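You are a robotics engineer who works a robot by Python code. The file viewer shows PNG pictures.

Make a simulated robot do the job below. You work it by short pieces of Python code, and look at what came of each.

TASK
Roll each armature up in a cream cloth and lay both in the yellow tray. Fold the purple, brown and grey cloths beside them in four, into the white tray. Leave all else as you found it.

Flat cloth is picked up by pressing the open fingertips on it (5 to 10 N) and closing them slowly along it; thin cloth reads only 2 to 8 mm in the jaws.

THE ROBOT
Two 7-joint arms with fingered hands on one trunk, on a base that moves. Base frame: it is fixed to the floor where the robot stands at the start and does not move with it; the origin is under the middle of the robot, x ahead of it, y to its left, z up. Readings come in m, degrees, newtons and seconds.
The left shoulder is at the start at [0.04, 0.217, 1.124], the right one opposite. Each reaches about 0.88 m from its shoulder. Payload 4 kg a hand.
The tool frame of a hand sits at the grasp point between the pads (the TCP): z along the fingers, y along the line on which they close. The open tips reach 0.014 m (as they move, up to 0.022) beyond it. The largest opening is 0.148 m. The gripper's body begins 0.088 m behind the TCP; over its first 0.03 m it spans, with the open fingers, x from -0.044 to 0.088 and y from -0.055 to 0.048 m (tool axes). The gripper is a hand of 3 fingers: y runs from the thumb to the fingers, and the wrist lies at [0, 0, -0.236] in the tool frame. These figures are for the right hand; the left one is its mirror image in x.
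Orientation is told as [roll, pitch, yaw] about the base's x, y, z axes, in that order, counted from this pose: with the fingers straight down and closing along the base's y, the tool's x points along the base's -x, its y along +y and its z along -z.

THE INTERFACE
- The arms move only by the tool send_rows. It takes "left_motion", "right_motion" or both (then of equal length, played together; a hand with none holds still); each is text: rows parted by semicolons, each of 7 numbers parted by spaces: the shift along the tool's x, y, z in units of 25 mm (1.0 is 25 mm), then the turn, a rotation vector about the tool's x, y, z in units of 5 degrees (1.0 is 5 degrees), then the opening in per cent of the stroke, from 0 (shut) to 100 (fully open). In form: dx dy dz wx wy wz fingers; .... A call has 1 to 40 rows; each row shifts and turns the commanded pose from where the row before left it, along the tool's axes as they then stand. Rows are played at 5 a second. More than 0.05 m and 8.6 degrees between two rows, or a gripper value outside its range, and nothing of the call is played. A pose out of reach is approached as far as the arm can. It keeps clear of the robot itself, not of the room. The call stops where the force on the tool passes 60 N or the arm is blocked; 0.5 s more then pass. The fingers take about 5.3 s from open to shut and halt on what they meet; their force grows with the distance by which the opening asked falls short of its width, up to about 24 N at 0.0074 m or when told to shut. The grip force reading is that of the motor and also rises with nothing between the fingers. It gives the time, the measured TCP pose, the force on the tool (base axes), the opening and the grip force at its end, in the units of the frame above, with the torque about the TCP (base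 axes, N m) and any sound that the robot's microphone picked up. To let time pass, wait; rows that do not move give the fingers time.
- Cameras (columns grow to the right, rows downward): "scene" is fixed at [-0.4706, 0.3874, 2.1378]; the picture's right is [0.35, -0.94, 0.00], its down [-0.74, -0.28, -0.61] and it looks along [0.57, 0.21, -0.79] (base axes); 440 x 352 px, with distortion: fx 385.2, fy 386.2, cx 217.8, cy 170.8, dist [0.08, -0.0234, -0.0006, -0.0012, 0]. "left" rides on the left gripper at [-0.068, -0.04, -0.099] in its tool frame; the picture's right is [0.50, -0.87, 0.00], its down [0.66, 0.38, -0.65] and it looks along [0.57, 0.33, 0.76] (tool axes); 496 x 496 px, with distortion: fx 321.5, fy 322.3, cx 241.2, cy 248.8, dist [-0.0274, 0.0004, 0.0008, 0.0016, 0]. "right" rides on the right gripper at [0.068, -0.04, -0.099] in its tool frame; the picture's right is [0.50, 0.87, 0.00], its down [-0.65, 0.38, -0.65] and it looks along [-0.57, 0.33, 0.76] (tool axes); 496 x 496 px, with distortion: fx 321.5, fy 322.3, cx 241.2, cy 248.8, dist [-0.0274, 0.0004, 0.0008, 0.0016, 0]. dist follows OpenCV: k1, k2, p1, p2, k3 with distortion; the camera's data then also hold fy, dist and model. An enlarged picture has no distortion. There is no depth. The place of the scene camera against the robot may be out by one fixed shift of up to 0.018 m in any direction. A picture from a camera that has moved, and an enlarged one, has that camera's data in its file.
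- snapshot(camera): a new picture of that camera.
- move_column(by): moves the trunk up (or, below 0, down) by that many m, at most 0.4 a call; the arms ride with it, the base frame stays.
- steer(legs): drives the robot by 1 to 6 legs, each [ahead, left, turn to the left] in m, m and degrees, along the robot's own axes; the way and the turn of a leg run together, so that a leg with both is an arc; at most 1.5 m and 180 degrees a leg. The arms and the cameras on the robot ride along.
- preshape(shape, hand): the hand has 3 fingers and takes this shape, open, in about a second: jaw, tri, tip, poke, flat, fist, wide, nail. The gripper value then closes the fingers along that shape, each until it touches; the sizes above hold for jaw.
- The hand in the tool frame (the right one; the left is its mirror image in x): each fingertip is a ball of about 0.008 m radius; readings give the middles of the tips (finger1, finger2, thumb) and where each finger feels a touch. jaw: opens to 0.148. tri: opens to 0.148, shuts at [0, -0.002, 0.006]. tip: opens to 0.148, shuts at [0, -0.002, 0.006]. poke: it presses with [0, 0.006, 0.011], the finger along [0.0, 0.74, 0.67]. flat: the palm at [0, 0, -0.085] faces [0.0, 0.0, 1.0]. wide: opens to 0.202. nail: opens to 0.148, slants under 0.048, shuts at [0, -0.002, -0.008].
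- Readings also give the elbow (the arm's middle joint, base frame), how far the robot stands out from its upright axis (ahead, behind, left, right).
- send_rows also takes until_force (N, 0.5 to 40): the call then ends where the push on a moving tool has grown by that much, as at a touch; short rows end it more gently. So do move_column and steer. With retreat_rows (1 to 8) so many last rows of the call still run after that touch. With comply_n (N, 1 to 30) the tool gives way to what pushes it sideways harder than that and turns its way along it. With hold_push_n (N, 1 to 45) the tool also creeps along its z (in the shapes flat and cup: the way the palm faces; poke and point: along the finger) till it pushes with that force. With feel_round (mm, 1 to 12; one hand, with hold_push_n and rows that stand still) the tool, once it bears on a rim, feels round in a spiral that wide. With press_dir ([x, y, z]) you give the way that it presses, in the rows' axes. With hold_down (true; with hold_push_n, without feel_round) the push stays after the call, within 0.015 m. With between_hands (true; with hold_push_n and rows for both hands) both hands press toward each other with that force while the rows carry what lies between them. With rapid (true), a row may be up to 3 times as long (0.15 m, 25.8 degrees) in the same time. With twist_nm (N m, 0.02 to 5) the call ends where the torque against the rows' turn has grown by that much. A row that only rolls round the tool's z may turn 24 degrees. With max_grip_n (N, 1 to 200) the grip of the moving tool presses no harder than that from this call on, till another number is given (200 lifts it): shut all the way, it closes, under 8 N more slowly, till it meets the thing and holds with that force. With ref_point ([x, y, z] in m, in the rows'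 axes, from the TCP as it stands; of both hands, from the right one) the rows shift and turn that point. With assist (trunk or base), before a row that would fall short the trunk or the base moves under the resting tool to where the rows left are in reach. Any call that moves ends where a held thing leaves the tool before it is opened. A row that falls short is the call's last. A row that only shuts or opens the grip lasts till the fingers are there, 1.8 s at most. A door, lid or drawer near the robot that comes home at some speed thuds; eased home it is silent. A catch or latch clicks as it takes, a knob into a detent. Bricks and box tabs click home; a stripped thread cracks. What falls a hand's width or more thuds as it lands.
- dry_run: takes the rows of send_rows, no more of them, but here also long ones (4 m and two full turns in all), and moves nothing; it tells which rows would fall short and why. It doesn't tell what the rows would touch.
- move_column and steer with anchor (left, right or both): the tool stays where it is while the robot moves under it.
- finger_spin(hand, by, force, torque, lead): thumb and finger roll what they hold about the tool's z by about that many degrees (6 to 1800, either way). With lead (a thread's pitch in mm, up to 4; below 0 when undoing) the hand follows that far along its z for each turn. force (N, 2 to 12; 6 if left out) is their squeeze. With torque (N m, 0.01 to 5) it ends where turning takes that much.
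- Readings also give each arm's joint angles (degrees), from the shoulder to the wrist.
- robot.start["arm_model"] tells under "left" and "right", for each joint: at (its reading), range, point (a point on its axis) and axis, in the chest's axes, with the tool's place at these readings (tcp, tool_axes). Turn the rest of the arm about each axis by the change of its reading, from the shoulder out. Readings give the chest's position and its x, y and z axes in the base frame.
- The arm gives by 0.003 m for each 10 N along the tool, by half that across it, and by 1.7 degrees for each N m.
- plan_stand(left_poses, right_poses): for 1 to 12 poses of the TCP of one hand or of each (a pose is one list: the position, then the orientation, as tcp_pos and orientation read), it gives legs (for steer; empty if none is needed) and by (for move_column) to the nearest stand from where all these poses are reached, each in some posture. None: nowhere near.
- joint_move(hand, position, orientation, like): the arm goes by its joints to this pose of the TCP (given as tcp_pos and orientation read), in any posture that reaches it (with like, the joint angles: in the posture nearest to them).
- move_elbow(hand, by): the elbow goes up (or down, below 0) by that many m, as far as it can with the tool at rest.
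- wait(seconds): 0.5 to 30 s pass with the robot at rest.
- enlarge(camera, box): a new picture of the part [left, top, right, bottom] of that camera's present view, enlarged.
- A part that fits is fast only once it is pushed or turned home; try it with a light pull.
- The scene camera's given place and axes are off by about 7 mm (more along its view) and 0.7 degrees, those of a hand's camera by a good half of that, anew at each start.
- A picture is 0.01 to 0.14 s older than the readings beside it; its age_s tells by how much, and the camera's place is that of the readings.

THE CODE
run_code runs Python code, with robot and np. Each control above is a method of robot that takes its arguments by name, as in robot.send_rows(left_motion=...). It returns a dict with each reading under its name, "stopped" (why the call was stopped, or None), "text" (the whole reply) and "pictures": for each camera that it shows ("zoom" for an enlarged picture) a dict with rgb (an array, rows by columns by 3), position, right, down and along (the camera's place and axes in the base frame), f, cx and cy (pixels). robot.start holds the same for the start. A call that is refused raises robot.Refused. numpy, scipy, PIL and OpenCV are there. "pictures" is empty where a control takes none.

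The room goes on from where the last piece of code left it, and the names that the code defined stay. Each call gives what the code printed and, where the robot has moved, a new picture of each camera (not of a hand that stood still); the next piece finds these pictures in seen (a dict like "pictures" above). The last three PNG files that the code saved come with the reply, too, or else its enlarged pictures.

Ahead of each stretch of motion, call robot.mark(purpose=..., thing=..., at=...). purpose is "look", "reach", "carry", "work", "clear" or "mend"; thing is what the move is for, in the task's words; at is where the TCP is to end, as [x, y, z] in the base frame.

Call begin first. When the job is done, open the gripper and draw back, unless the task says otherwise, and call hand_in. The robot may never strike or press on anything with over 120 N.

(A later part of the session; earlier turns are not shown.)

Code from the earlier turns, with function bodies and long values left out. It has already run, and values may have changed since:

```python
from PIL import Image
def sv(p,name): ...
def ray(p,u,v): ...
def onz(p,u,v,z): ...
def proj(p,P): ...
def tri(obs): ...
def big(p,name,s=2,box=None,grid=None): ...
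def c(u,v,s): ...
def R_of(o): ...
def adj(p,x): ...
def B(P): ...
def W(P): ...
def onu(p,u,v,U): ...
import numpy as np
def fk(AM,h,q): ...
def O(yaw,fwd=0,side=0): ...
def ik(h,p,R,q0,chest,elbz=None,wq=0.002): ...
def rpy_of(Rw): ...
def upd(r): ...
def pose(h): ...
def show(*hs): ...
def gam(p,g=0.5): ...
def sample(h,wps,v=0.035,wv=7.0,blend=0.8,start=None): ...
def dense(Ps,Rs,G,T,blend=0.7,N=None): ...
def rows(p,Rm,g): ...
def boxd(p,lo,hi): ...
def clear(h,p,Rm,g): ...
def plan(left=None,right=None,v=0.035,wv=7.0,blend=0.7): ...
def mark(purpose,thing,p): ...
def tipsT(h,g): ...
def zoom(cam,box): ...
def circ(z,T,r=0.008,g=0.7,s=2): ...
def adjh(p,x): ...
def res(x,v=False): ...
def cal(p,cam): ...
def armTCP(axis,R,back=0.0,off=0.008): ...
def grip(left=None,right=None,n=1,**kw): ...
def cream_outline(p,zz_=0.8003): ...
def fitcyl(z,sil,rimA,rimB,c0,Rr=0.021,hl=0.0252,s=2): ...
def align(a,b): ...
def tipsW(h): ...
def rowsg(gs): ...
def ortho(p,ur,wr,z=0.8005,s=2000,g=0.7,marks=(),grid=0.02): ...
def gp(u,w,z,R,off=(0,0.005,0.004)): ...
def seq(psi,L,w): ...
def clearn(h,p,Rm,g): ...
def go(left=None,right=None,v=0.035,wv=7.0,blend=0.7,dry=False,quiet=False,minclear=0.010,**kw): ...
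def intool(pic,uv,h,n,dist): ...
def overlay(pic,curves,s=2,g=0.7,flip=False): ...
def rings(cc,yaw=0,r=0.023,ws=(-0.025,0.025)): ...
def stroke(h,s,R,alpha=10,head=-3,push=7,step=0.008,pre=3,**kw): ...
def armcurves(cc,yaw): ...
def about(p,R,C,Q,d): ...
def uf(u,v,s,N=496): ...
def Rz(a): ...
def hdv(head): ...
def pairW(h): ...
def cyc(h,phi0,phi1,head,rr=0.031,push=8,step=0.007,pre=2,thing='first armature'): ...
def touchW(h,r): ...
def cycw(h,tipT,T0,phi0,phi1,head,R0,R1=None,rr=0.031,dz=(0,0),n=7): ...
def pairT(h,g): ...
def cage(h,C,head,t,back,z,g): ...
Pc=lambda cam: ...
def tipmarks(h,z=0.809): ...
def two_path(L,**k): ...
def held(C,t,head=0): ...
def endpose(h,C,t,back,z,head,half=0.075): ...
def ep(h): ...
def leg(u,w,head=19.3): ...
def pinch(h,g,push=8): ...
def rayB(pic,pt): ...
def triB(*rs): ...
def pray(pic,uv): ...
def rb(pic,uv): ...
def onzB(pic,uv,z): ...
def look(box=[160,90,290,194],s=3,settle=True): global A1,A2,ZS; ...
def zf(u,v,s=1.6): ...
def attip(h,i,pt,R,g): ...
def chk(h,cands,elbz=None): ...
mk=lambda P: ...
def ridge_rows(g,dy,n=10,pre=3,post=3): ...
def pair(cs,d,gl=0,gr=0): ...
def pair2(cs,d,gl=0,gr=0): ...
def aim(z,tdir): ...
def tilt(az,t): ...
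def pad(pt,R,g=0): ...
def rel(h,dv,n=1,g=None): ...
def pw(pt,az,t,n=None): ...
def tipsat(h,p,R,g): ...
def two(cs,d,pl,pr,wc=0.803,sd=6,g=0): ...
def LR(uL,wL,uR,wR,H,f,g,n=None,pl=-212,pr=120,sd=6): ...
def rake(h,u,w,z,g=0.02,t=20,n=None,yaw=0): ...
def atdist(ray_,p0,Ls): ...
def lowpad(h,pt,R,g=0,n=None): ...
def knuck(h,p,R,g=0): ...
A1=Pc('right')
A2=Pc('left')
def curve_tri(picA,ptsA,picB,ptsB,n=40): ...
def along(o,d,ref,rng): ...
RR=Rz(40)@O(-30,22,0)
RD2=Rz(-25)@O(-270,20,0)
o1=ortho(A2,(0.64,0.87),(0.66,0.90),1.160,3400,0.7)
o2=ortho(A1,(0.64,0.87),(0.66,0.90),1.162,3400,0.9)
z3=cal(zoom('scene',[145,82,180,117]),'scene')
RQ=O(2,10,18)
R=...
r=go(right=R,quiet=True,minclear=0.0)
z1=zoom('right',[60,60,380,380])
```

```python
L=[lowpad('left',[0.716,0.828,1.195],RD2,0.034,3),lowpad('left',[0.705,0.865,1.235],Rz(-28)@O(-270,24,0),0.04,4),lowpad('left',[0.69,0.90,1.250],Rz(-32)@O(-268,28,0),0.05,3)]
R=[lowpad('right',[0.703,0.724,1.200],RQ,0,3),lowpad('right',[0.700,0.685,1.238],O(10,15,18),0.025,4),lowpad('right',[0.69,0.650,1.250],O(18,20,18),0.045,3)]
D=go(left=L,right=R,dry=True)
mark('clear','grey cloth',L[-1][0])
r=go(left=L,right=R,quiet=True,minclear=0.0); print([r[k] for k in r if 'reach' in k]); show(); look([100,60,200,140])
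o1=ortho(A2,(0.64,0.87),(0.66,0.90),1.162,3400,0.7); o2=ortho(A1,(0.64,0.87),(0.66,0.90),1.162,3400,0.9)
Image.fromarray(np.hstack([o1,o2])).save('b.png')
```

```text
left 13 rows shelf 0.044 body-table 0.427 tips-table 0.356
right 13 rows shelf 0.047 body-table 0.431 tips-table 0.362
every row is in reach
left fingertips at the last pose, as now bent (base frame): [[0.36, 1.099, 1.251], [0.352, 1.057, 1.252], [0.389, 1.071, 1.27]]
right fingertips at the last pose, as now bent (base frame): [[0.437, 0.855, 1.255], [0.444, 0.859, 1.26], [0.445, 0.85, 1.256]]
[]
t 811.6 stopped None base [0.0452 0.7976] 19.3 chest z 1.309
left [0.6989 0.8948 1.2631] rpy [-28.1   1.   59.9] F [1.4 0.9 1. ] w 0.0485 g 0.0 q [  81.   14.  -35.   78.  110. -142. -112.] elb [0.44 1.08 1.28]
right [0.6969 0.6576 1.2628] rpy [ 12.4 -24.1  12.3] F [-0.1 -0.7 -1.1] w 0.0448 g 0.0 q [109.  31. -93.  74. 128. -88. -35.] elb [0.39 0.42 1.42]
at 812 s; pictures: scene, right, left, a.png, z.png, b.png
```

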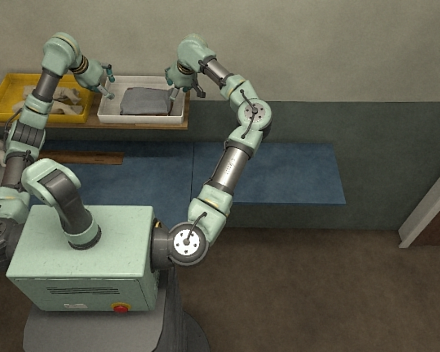

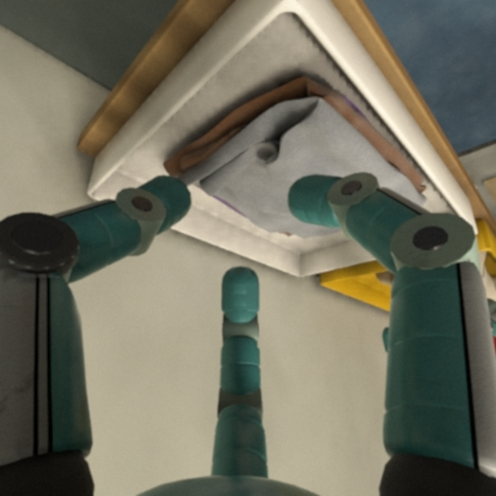

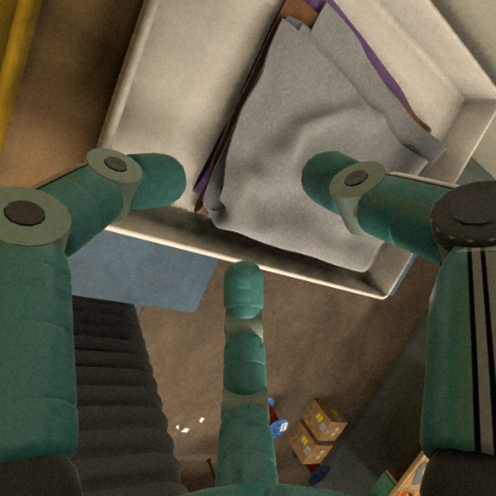

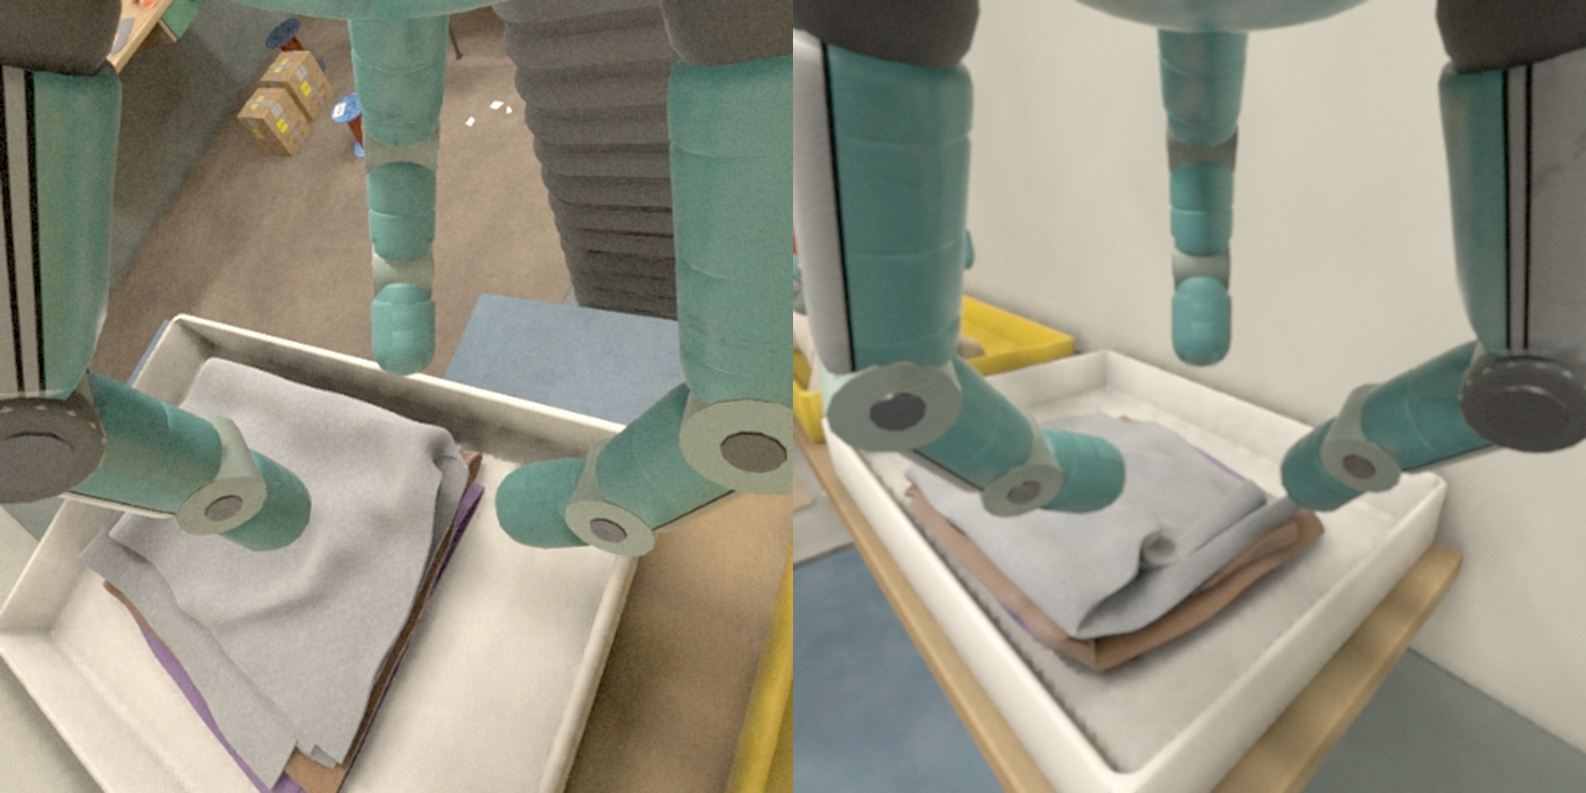

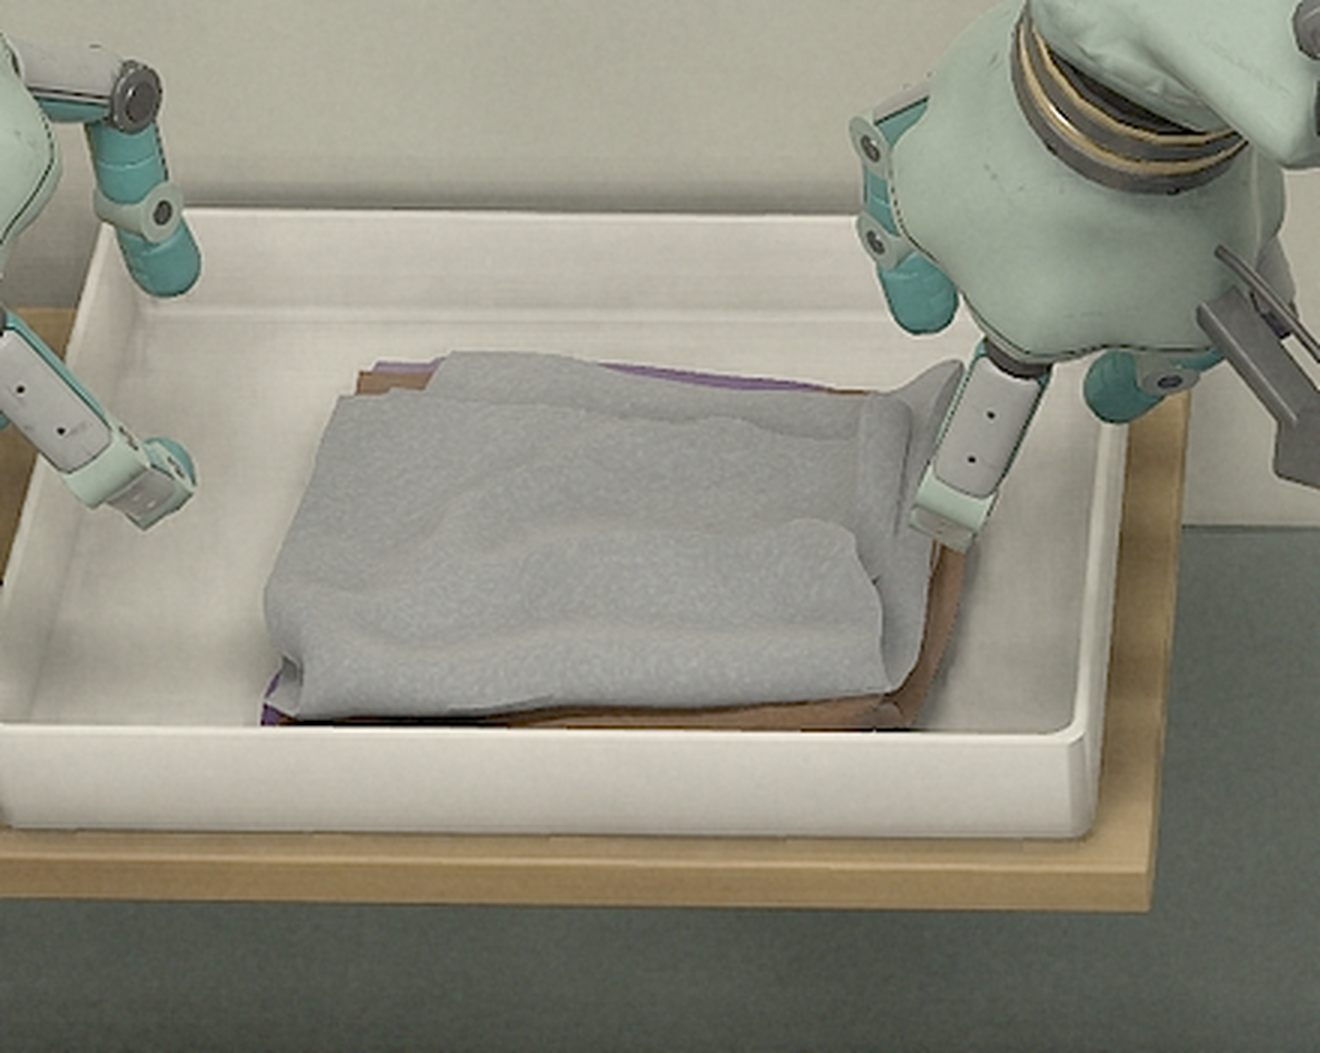

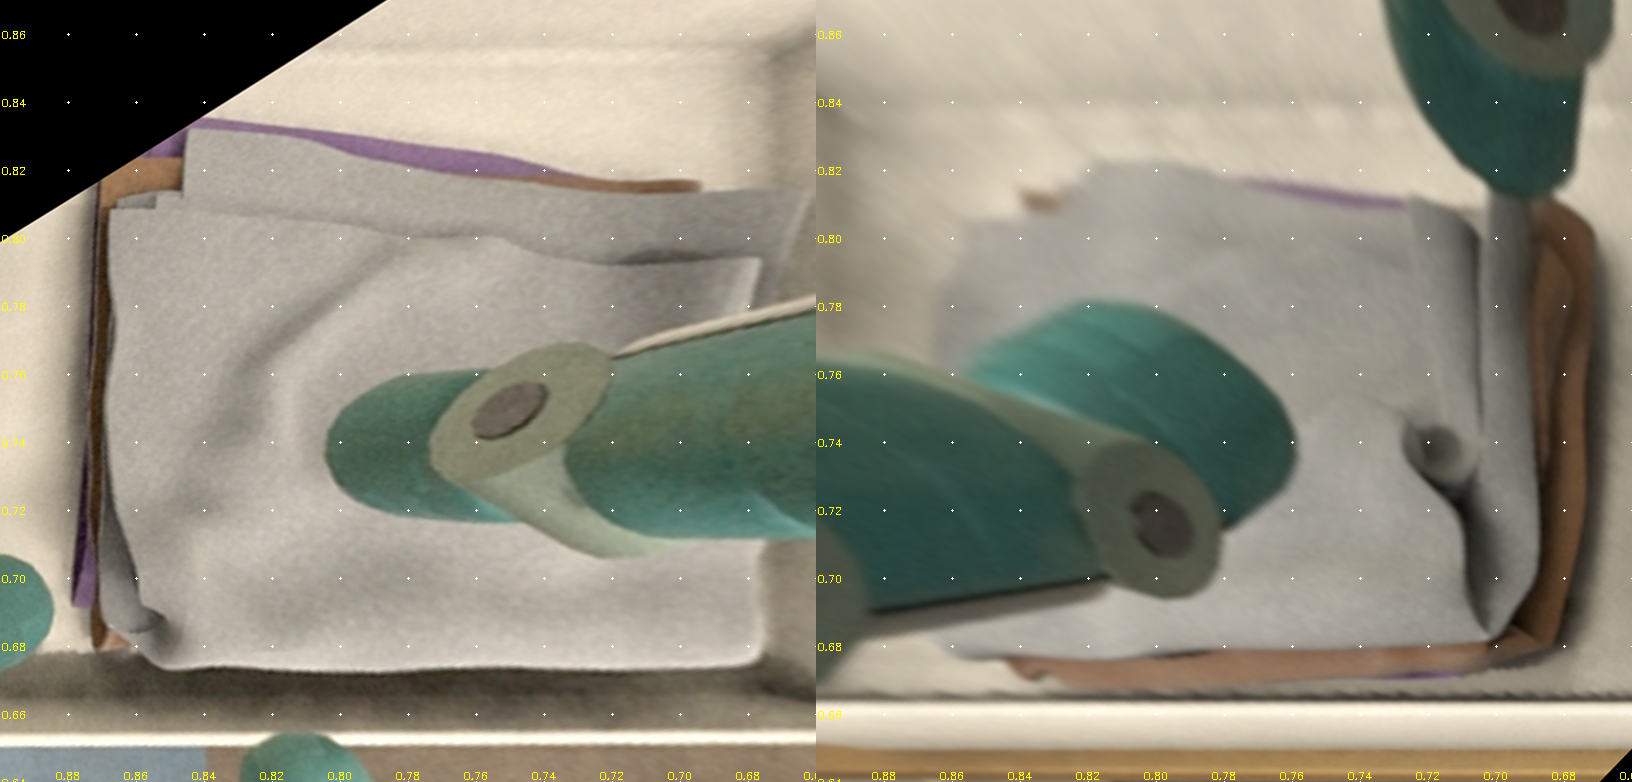

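```python
z1=zoom('right',[160,60,340,240]); Image.fromarray(overlay(z1,[],2.4,0.9,True)).save('a.png')
z3=cal(zoom('scene',[145,82,180,117]),'scene'); Image.fromarray(overlay(z3,[],2.6,0.9)).save('z.png')
```

```text
at 812 s; pictures: a.png, z.png
```

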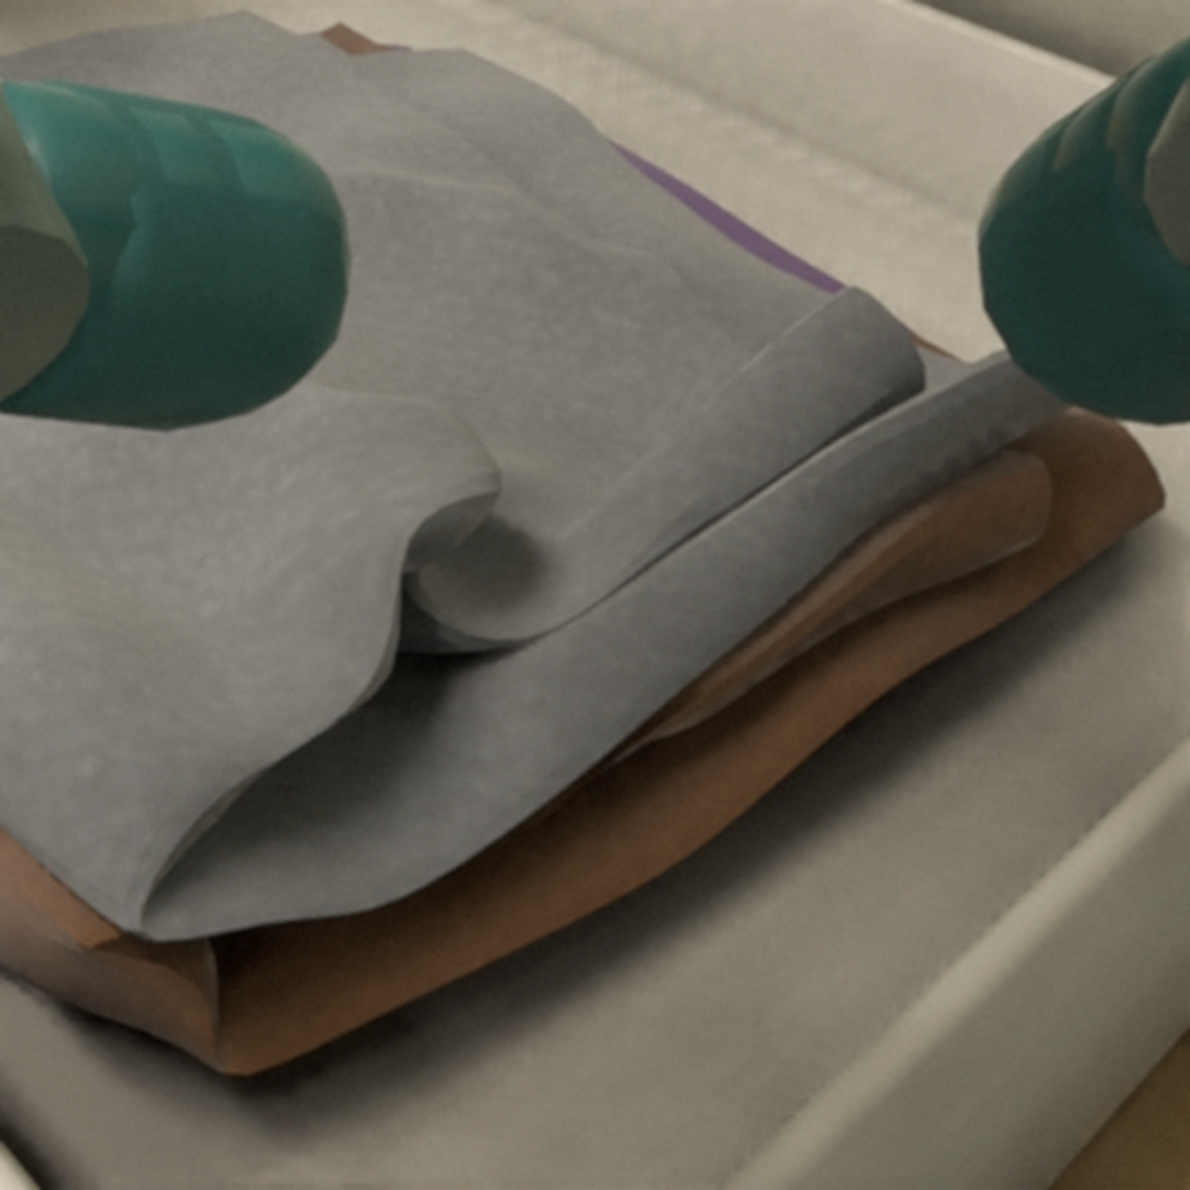

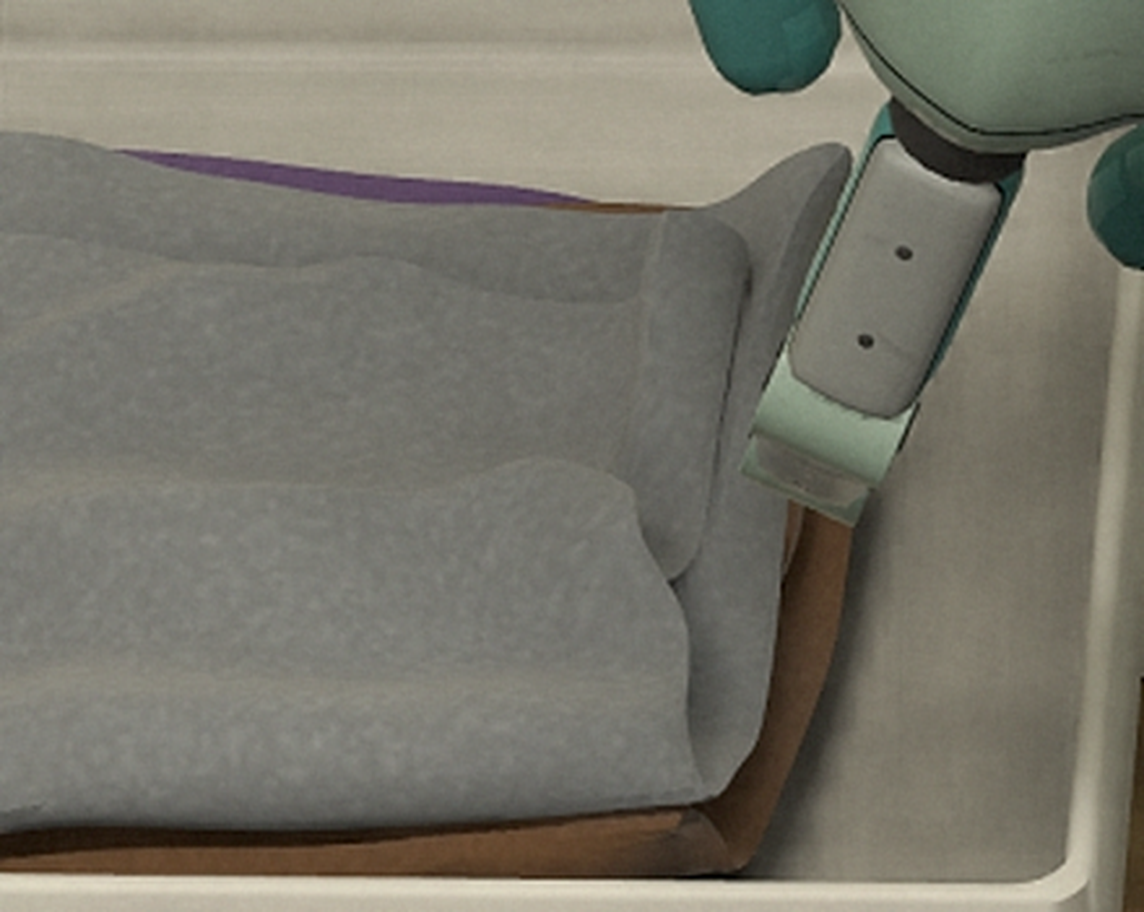

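```python
RS=O(4,24,16)
R=[lowpad('right',[0.745,0.700,1.222],O(8,22,17),0.012,6),lowpad('right',[0.766,0.724,1.188],RS,0,4),lowpad('right',[0.770,0.724,1.1645],RS,0,3),lowpad('right',[0.796,0.720,1.1635],RS,0,6)]
D=go(right=R,dry=True)
mark('work','grey cloth',R[-1][0])
r=go(right=R,quiet=True,minclear=0.0); print([r[k] for k in r if 'reach' in k]); show(); print(tipsW('right').round(4)); look([100,60,200,140])
o1=ortho(A2,(0.64,0.87),(0.66,0.90),1.162,3400,0.7); o2=ortho(A1,(0.64,0.87),(0.66,0.90),1.162,3400,0.9)
Image.fromarray(np.hstack([o1,o2])).save('b.png')
```

```text
right 22 rows shelf 0.021 body-table 0.405 tips-table 0.356
every row is in reach
right fingertips at the last pose, as now bent (base frame): [[0.488, 0.951, 1.159], [0.533, 0.965, 1.18], [0.528, 0.918, 1.158]]
[]
t 816.9 stopped None base [0.0452 0.7976] 19.3 chest z 1.309
left [0.699  0.8961 1.263 ] rpy [-28.2   1.   59.9] F [1.8 1.  1. ] w 0.0485 g 0.1 q [  81.   14.  -35.   78.  110. -142. -112.] elb [0.44 1.08 1.28]
right [0.7972 0.7194 1.1705] rpy [ 15.3 -24.   -2.7] F [-0.6  0.1 -0.4] w 0.0 g 24.0 q [ 98.  11. -93.  44. 118. -78. -36.] elb [0.44 0.54 1.36]
[[0.7954 0.7252 1.1639]
 [0.8055 0.7239 1.1685]
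 [0.7999 0.7164 1.1649]]
at 817 s; pictures: scene, right, a.png, z.png, b.png
```

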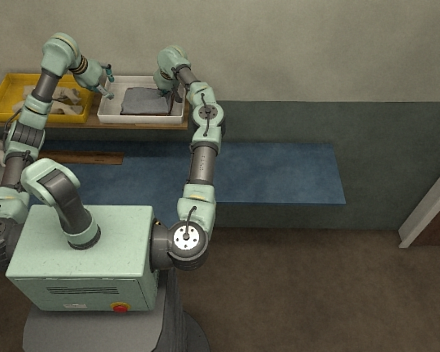

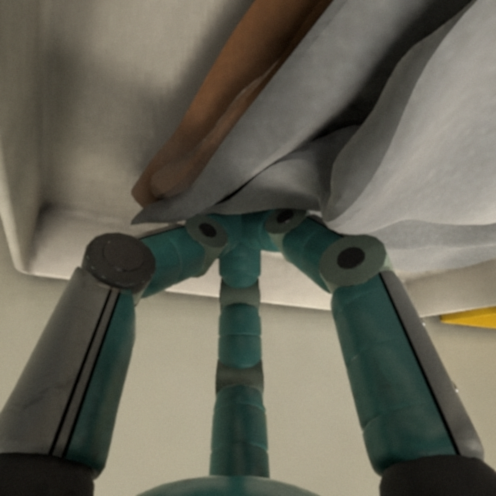

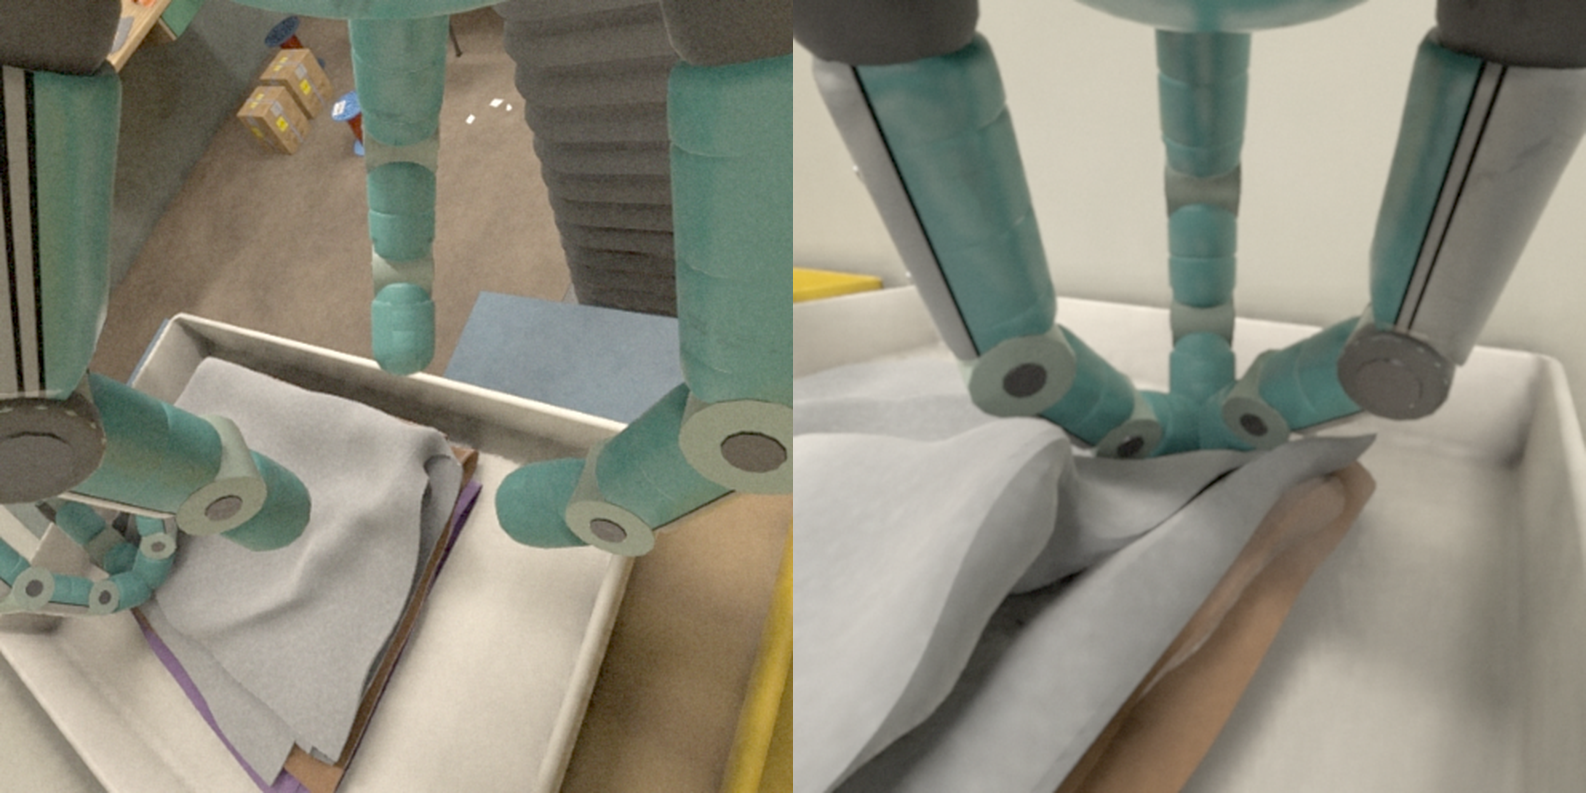

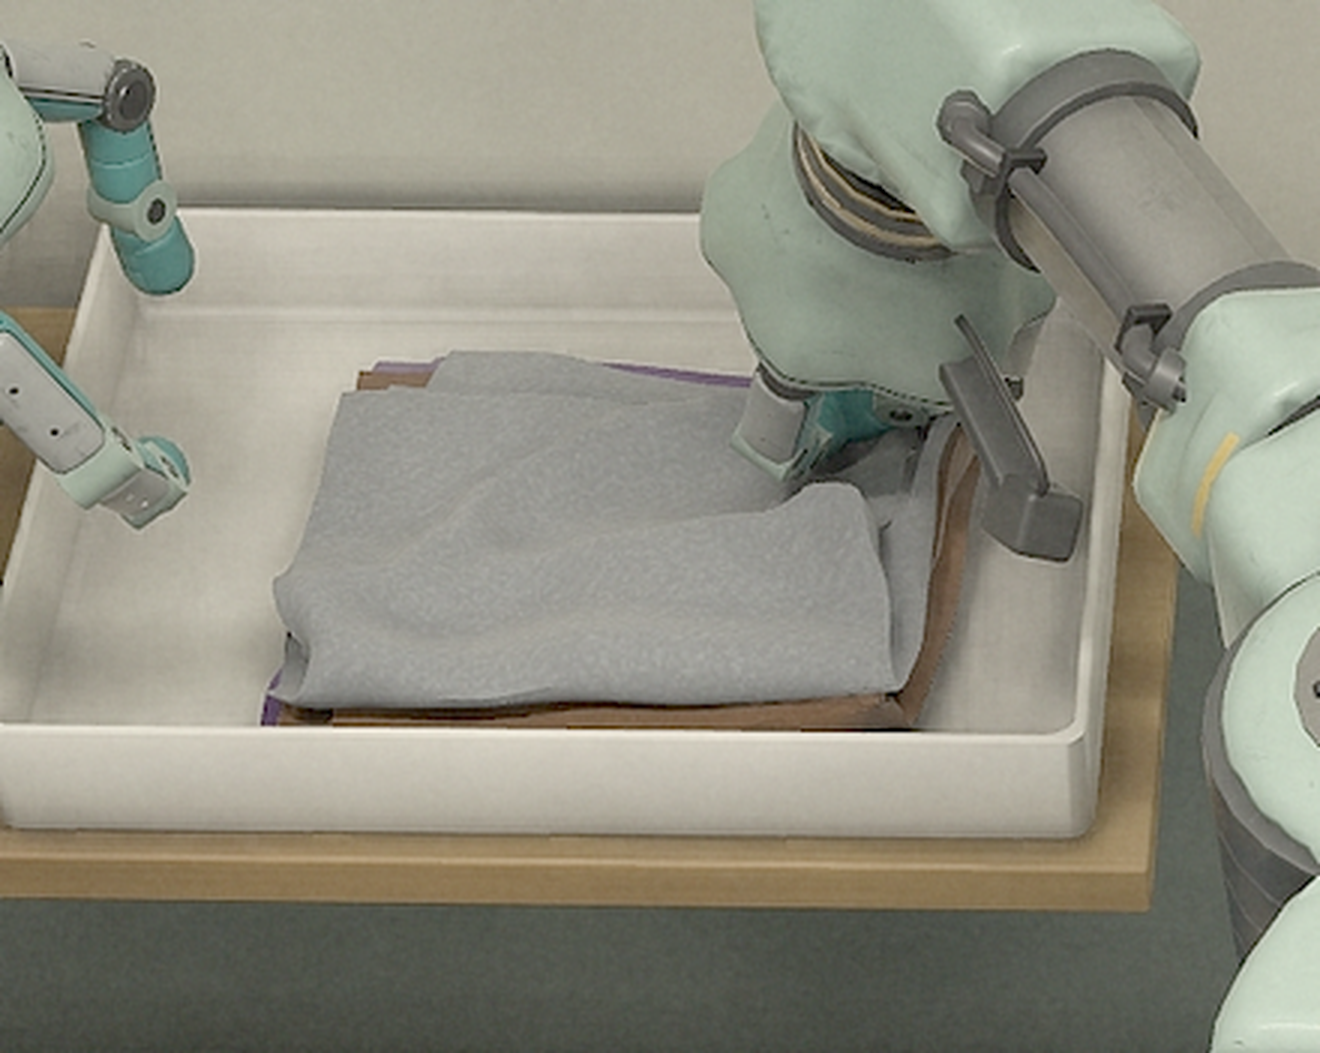

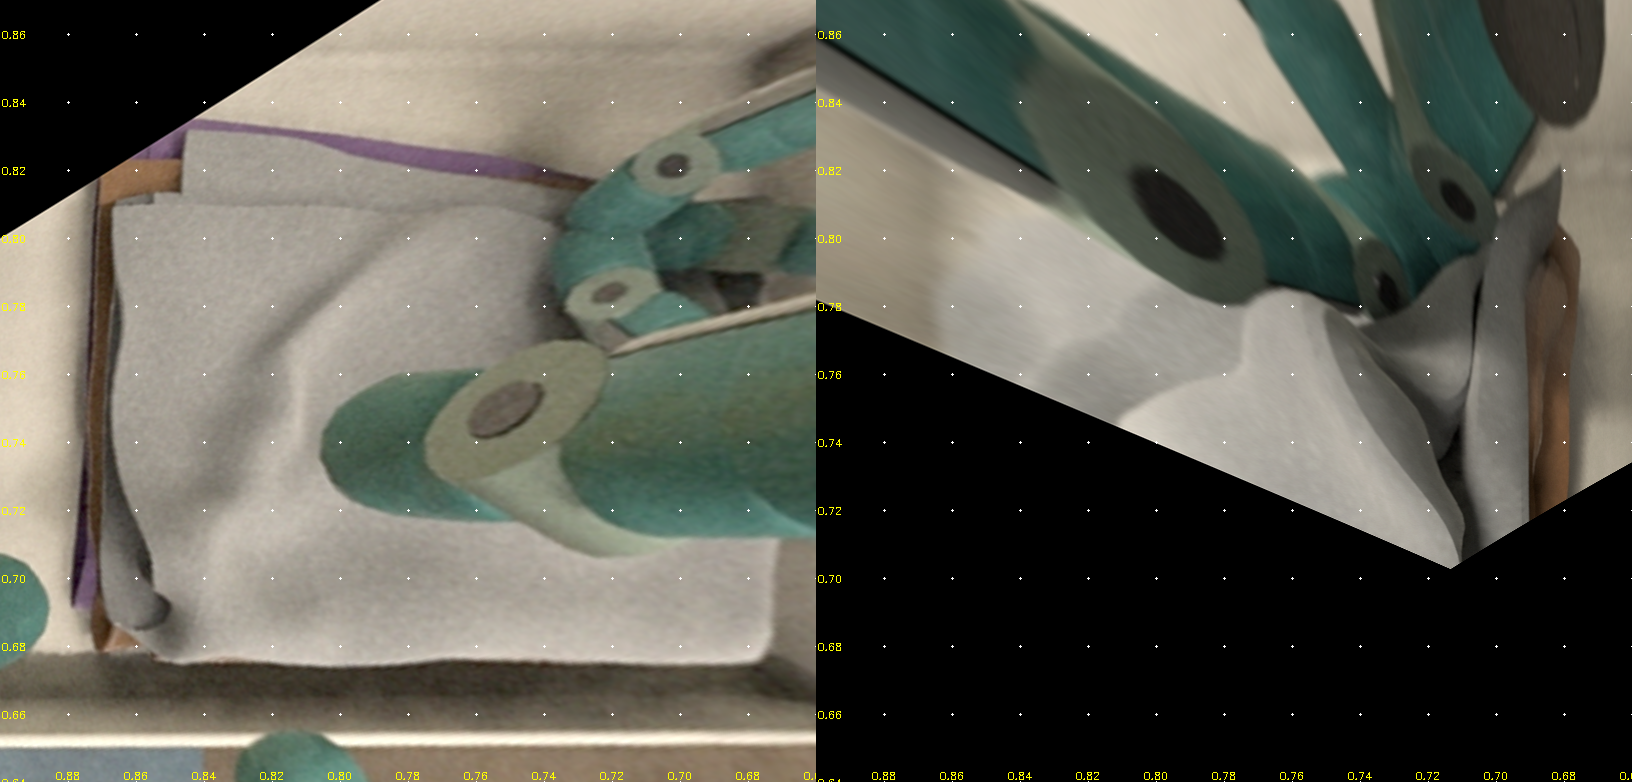

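```python
R=[lowpad('right',[0.799,0.718,1.195],RS,0,3),lowpad('right',[0.775,0.690,1.232],O(8,24,17),0.02,4),lowpad('right',[0.70,0.645,1.250],O(16,24,18),0.045,4)]
D=go(right=R,dry=True)
mark('clear','grey cloth',R[-1][0])
r=go(right=R,quiet=True,minclear=0.0); print([r[k] for k in r if 'reach' in k]); show(); look([100,60,200,140])
z1=zoom('right',[150,60,350,260]); Image.fromarray(overlay(z1,[],2.4,0.9,True)).save('b.png')
```

```text
right 14 rows shelf 0.022 body-table 0.405 tips-table 0.356
every row is in reach
right fingertips at the last pose, as now bent (base frame): [[0.47, 0.84, 1.258], [0.479, 0.844, 1.262], [0.479, 0.835, 1.258]]
[]
t 820.7 stopped None base [0.0452 0.7976] 19.3 chest z 1.3096
left [0.6989 0.895  1.2632] rpy [-28.2   0.9  59.9] F [1.4 1.3 1.7] w 0.0485 g 0.0 q [  81.   14.  -35.   78.  110. -142. -112.] elb [0.44 1.08 1.28]
right [0.7232 0.6328 1.2651] rpy [ 12.6 -27.4   8.9] F [-0.2 -0.2 -0.4] w 0.0473 g 0.0 q [107.  32. -91.  71. 123. -86. -36.] elb [0.39 0.41 1.41]
at 821 s; pictures: scene, right, a.png, z.png, b.png
```

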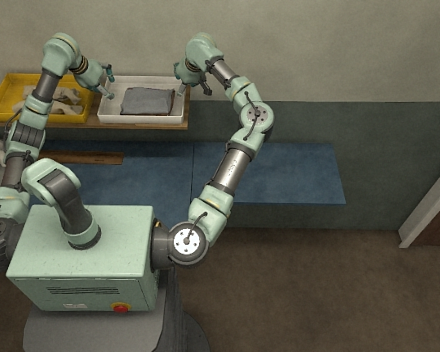

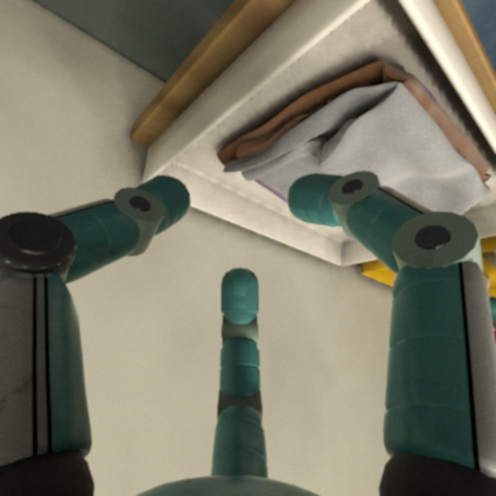

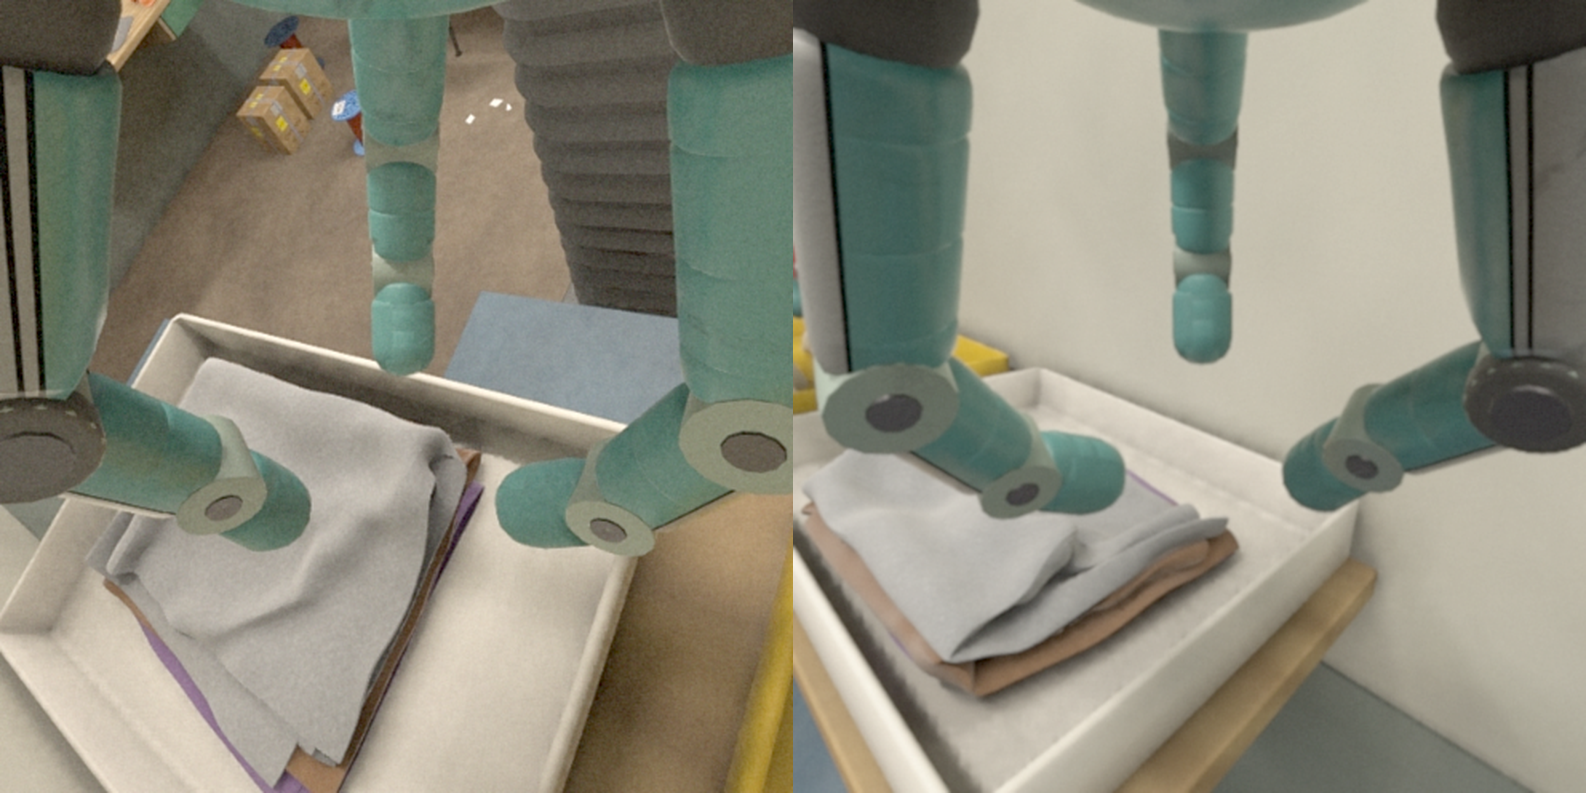

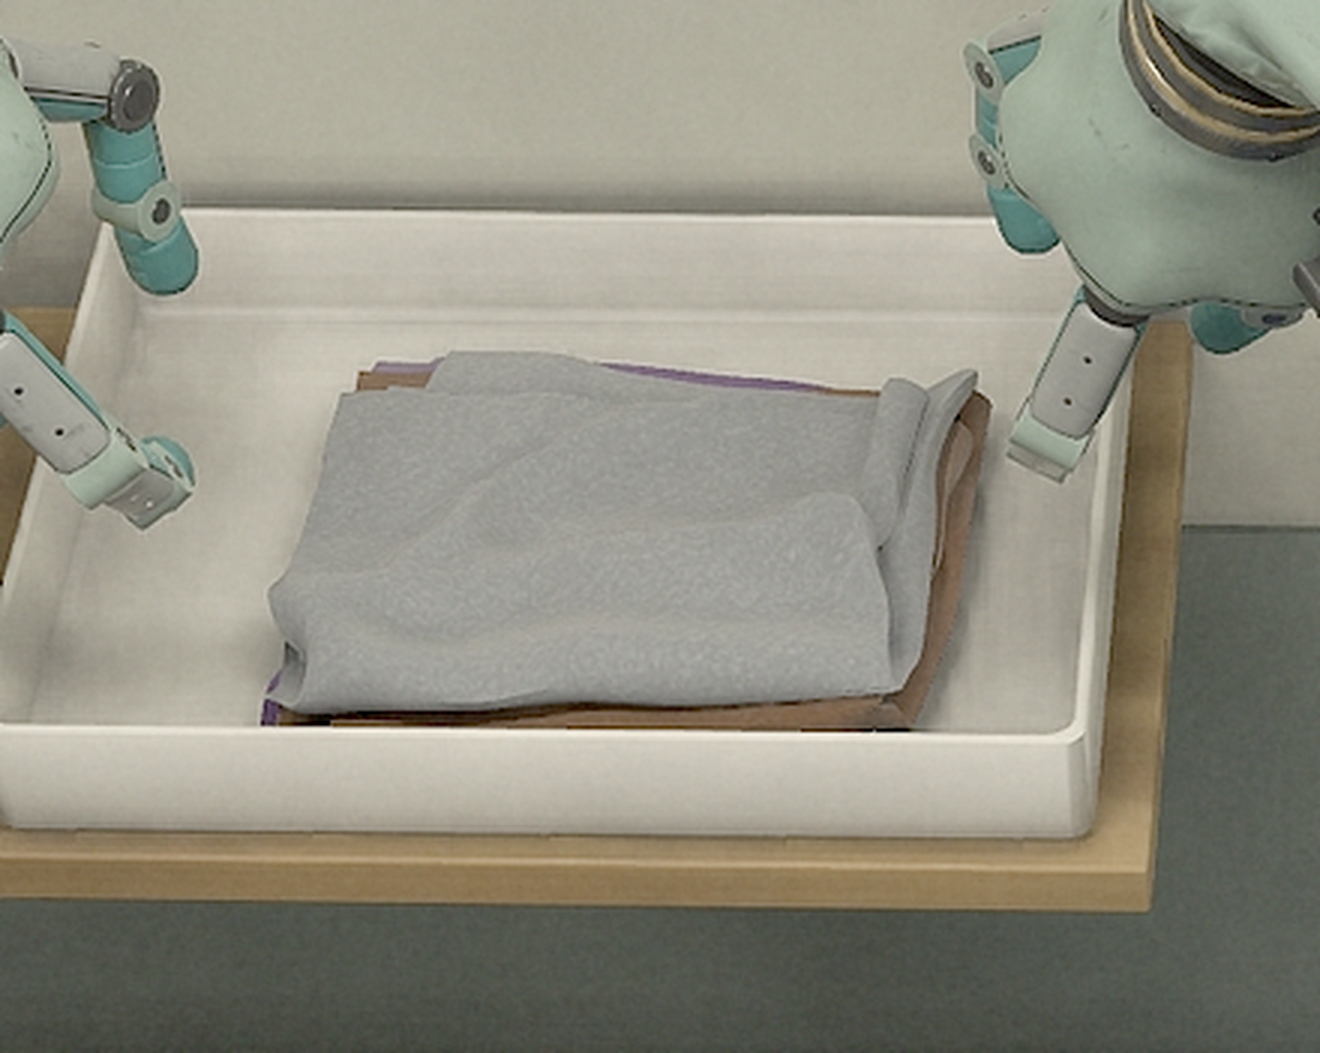

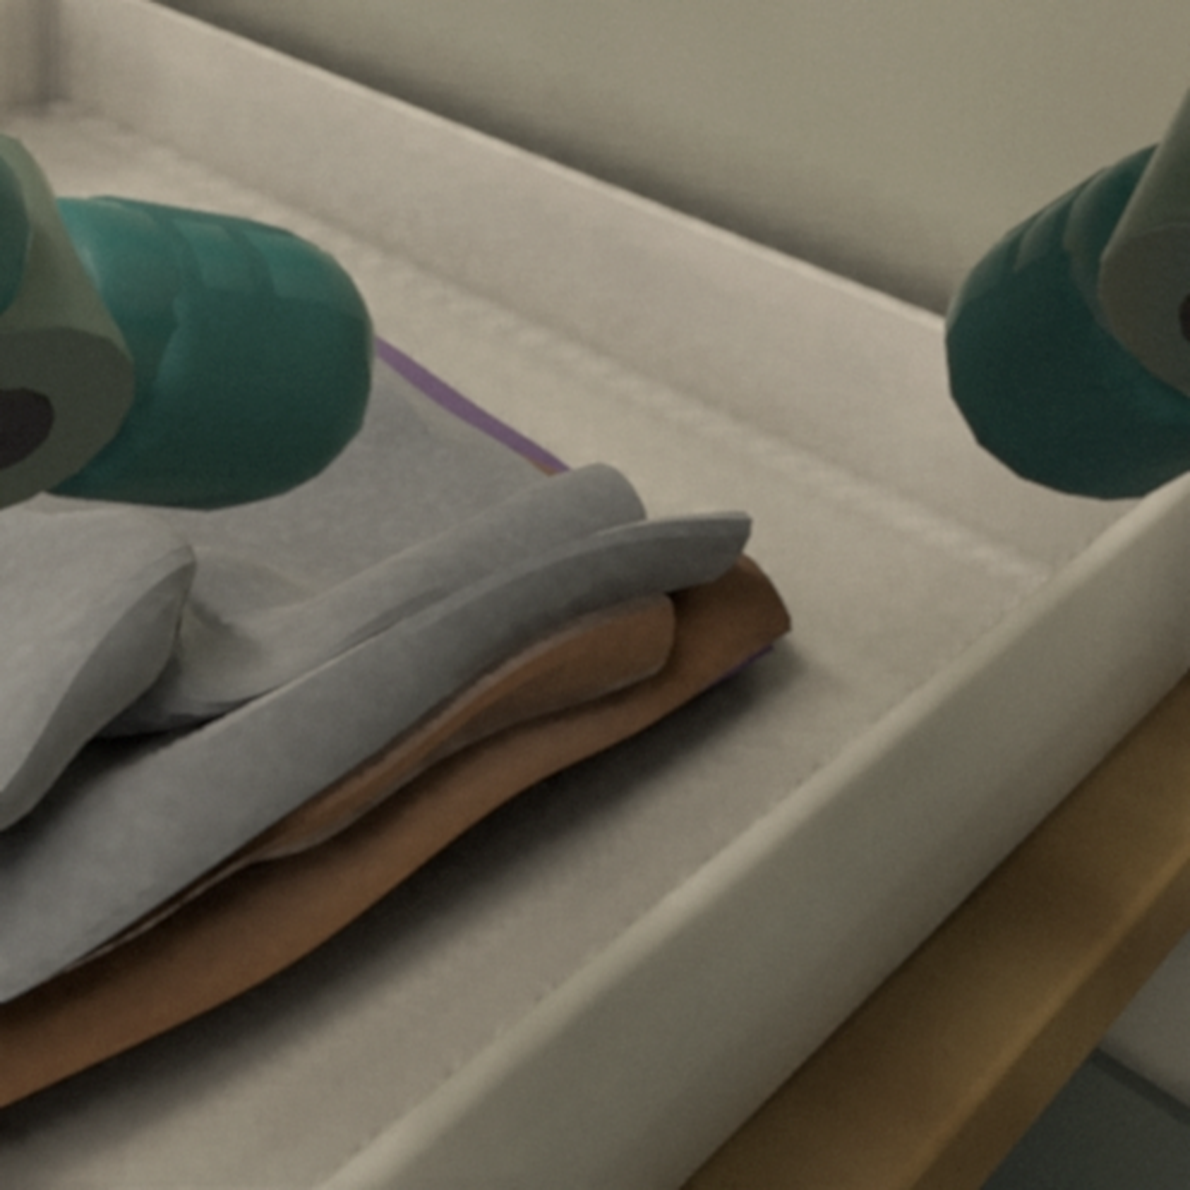

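```python
L=[([0.61,0.905,1.268],O(-295,22,-12),0.08,6),([0.52,0.91,1.215],O(-285,20,-8),0.12,8)]
R=[([0.62,0.622,1.270],O(16,22,14),0.08,6),([0.52,0.615,1.215],O(16,20,10),0.12,8)]
D=go(left=L,right=R,dry=True)
mark('clear','grey cloth',L[-1][0])
r=go(left=L,right=R,quiet=True); print([r[k] for k in r if 'reach' in k]); show()
robot.wait(seconds=1.0)
za=cal(zoom('scene',[0,55,110,143]),'scene'); zb=cal(zoom('scene',[95,60,200,144]),'scene')
Image.fromarray(overlay(za,[],3,0.8)).save('a.png'); Image.fromarray(overlay(zb,[],3,0.8)).save('b.png')
s0=robot.start['pictures']['scene']['rgb']; s1=robot.snapshot(camera='scene')['pictures']['scene']['rgb']
Image.fromarray(np.hstack([s0,s1])).resize((1760,704),Image.BICUBIC).save('z.png')
```

```text
left 17 rows shelf 0.127 body-table 0.468 tips-table 0.387
right 17 rows shelf 0.128 body-table 0.464 tips-table 0.383
every row is in reach
left fingertips at the last pose, as now bent (base frame): [[0.175, 1.057, 1.202], [0.18, 1.0, 1.205], [0.223, 1.034, 1.222]]
right fingertips at the last pose, as now bent (base frame): [[0.26, 0.752, 1.201], [0.302, 0.78, 1.221], [0.307, 0.728, 1.207]]
[]
t 825.3 stopped None base [0.0452 0.7976] 19.3 chest z 1.3106
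left [0.5205 0.9095 1.2158] rpy [-21.2   2.9  75.7] F [0.8 0.7 1.2] w 0.1197 g 0.0 q [  88.   33.  -61.  120.  132. -133.  -62.] elb [0.4  1.19 1.32]
right [0.5211 0.6147 1.2148] rpy [  4.5 -21.4  13.4] F [ 0.1 -0.3 -0.7] w 0.1165 g 0.0 q [ 117.   49. -100.  122.  120.  -89.   -5.] elb [0.32 0.32 1.43]
at 826 s; pictures: scene, right, left, a.png, b.png, z.png
```

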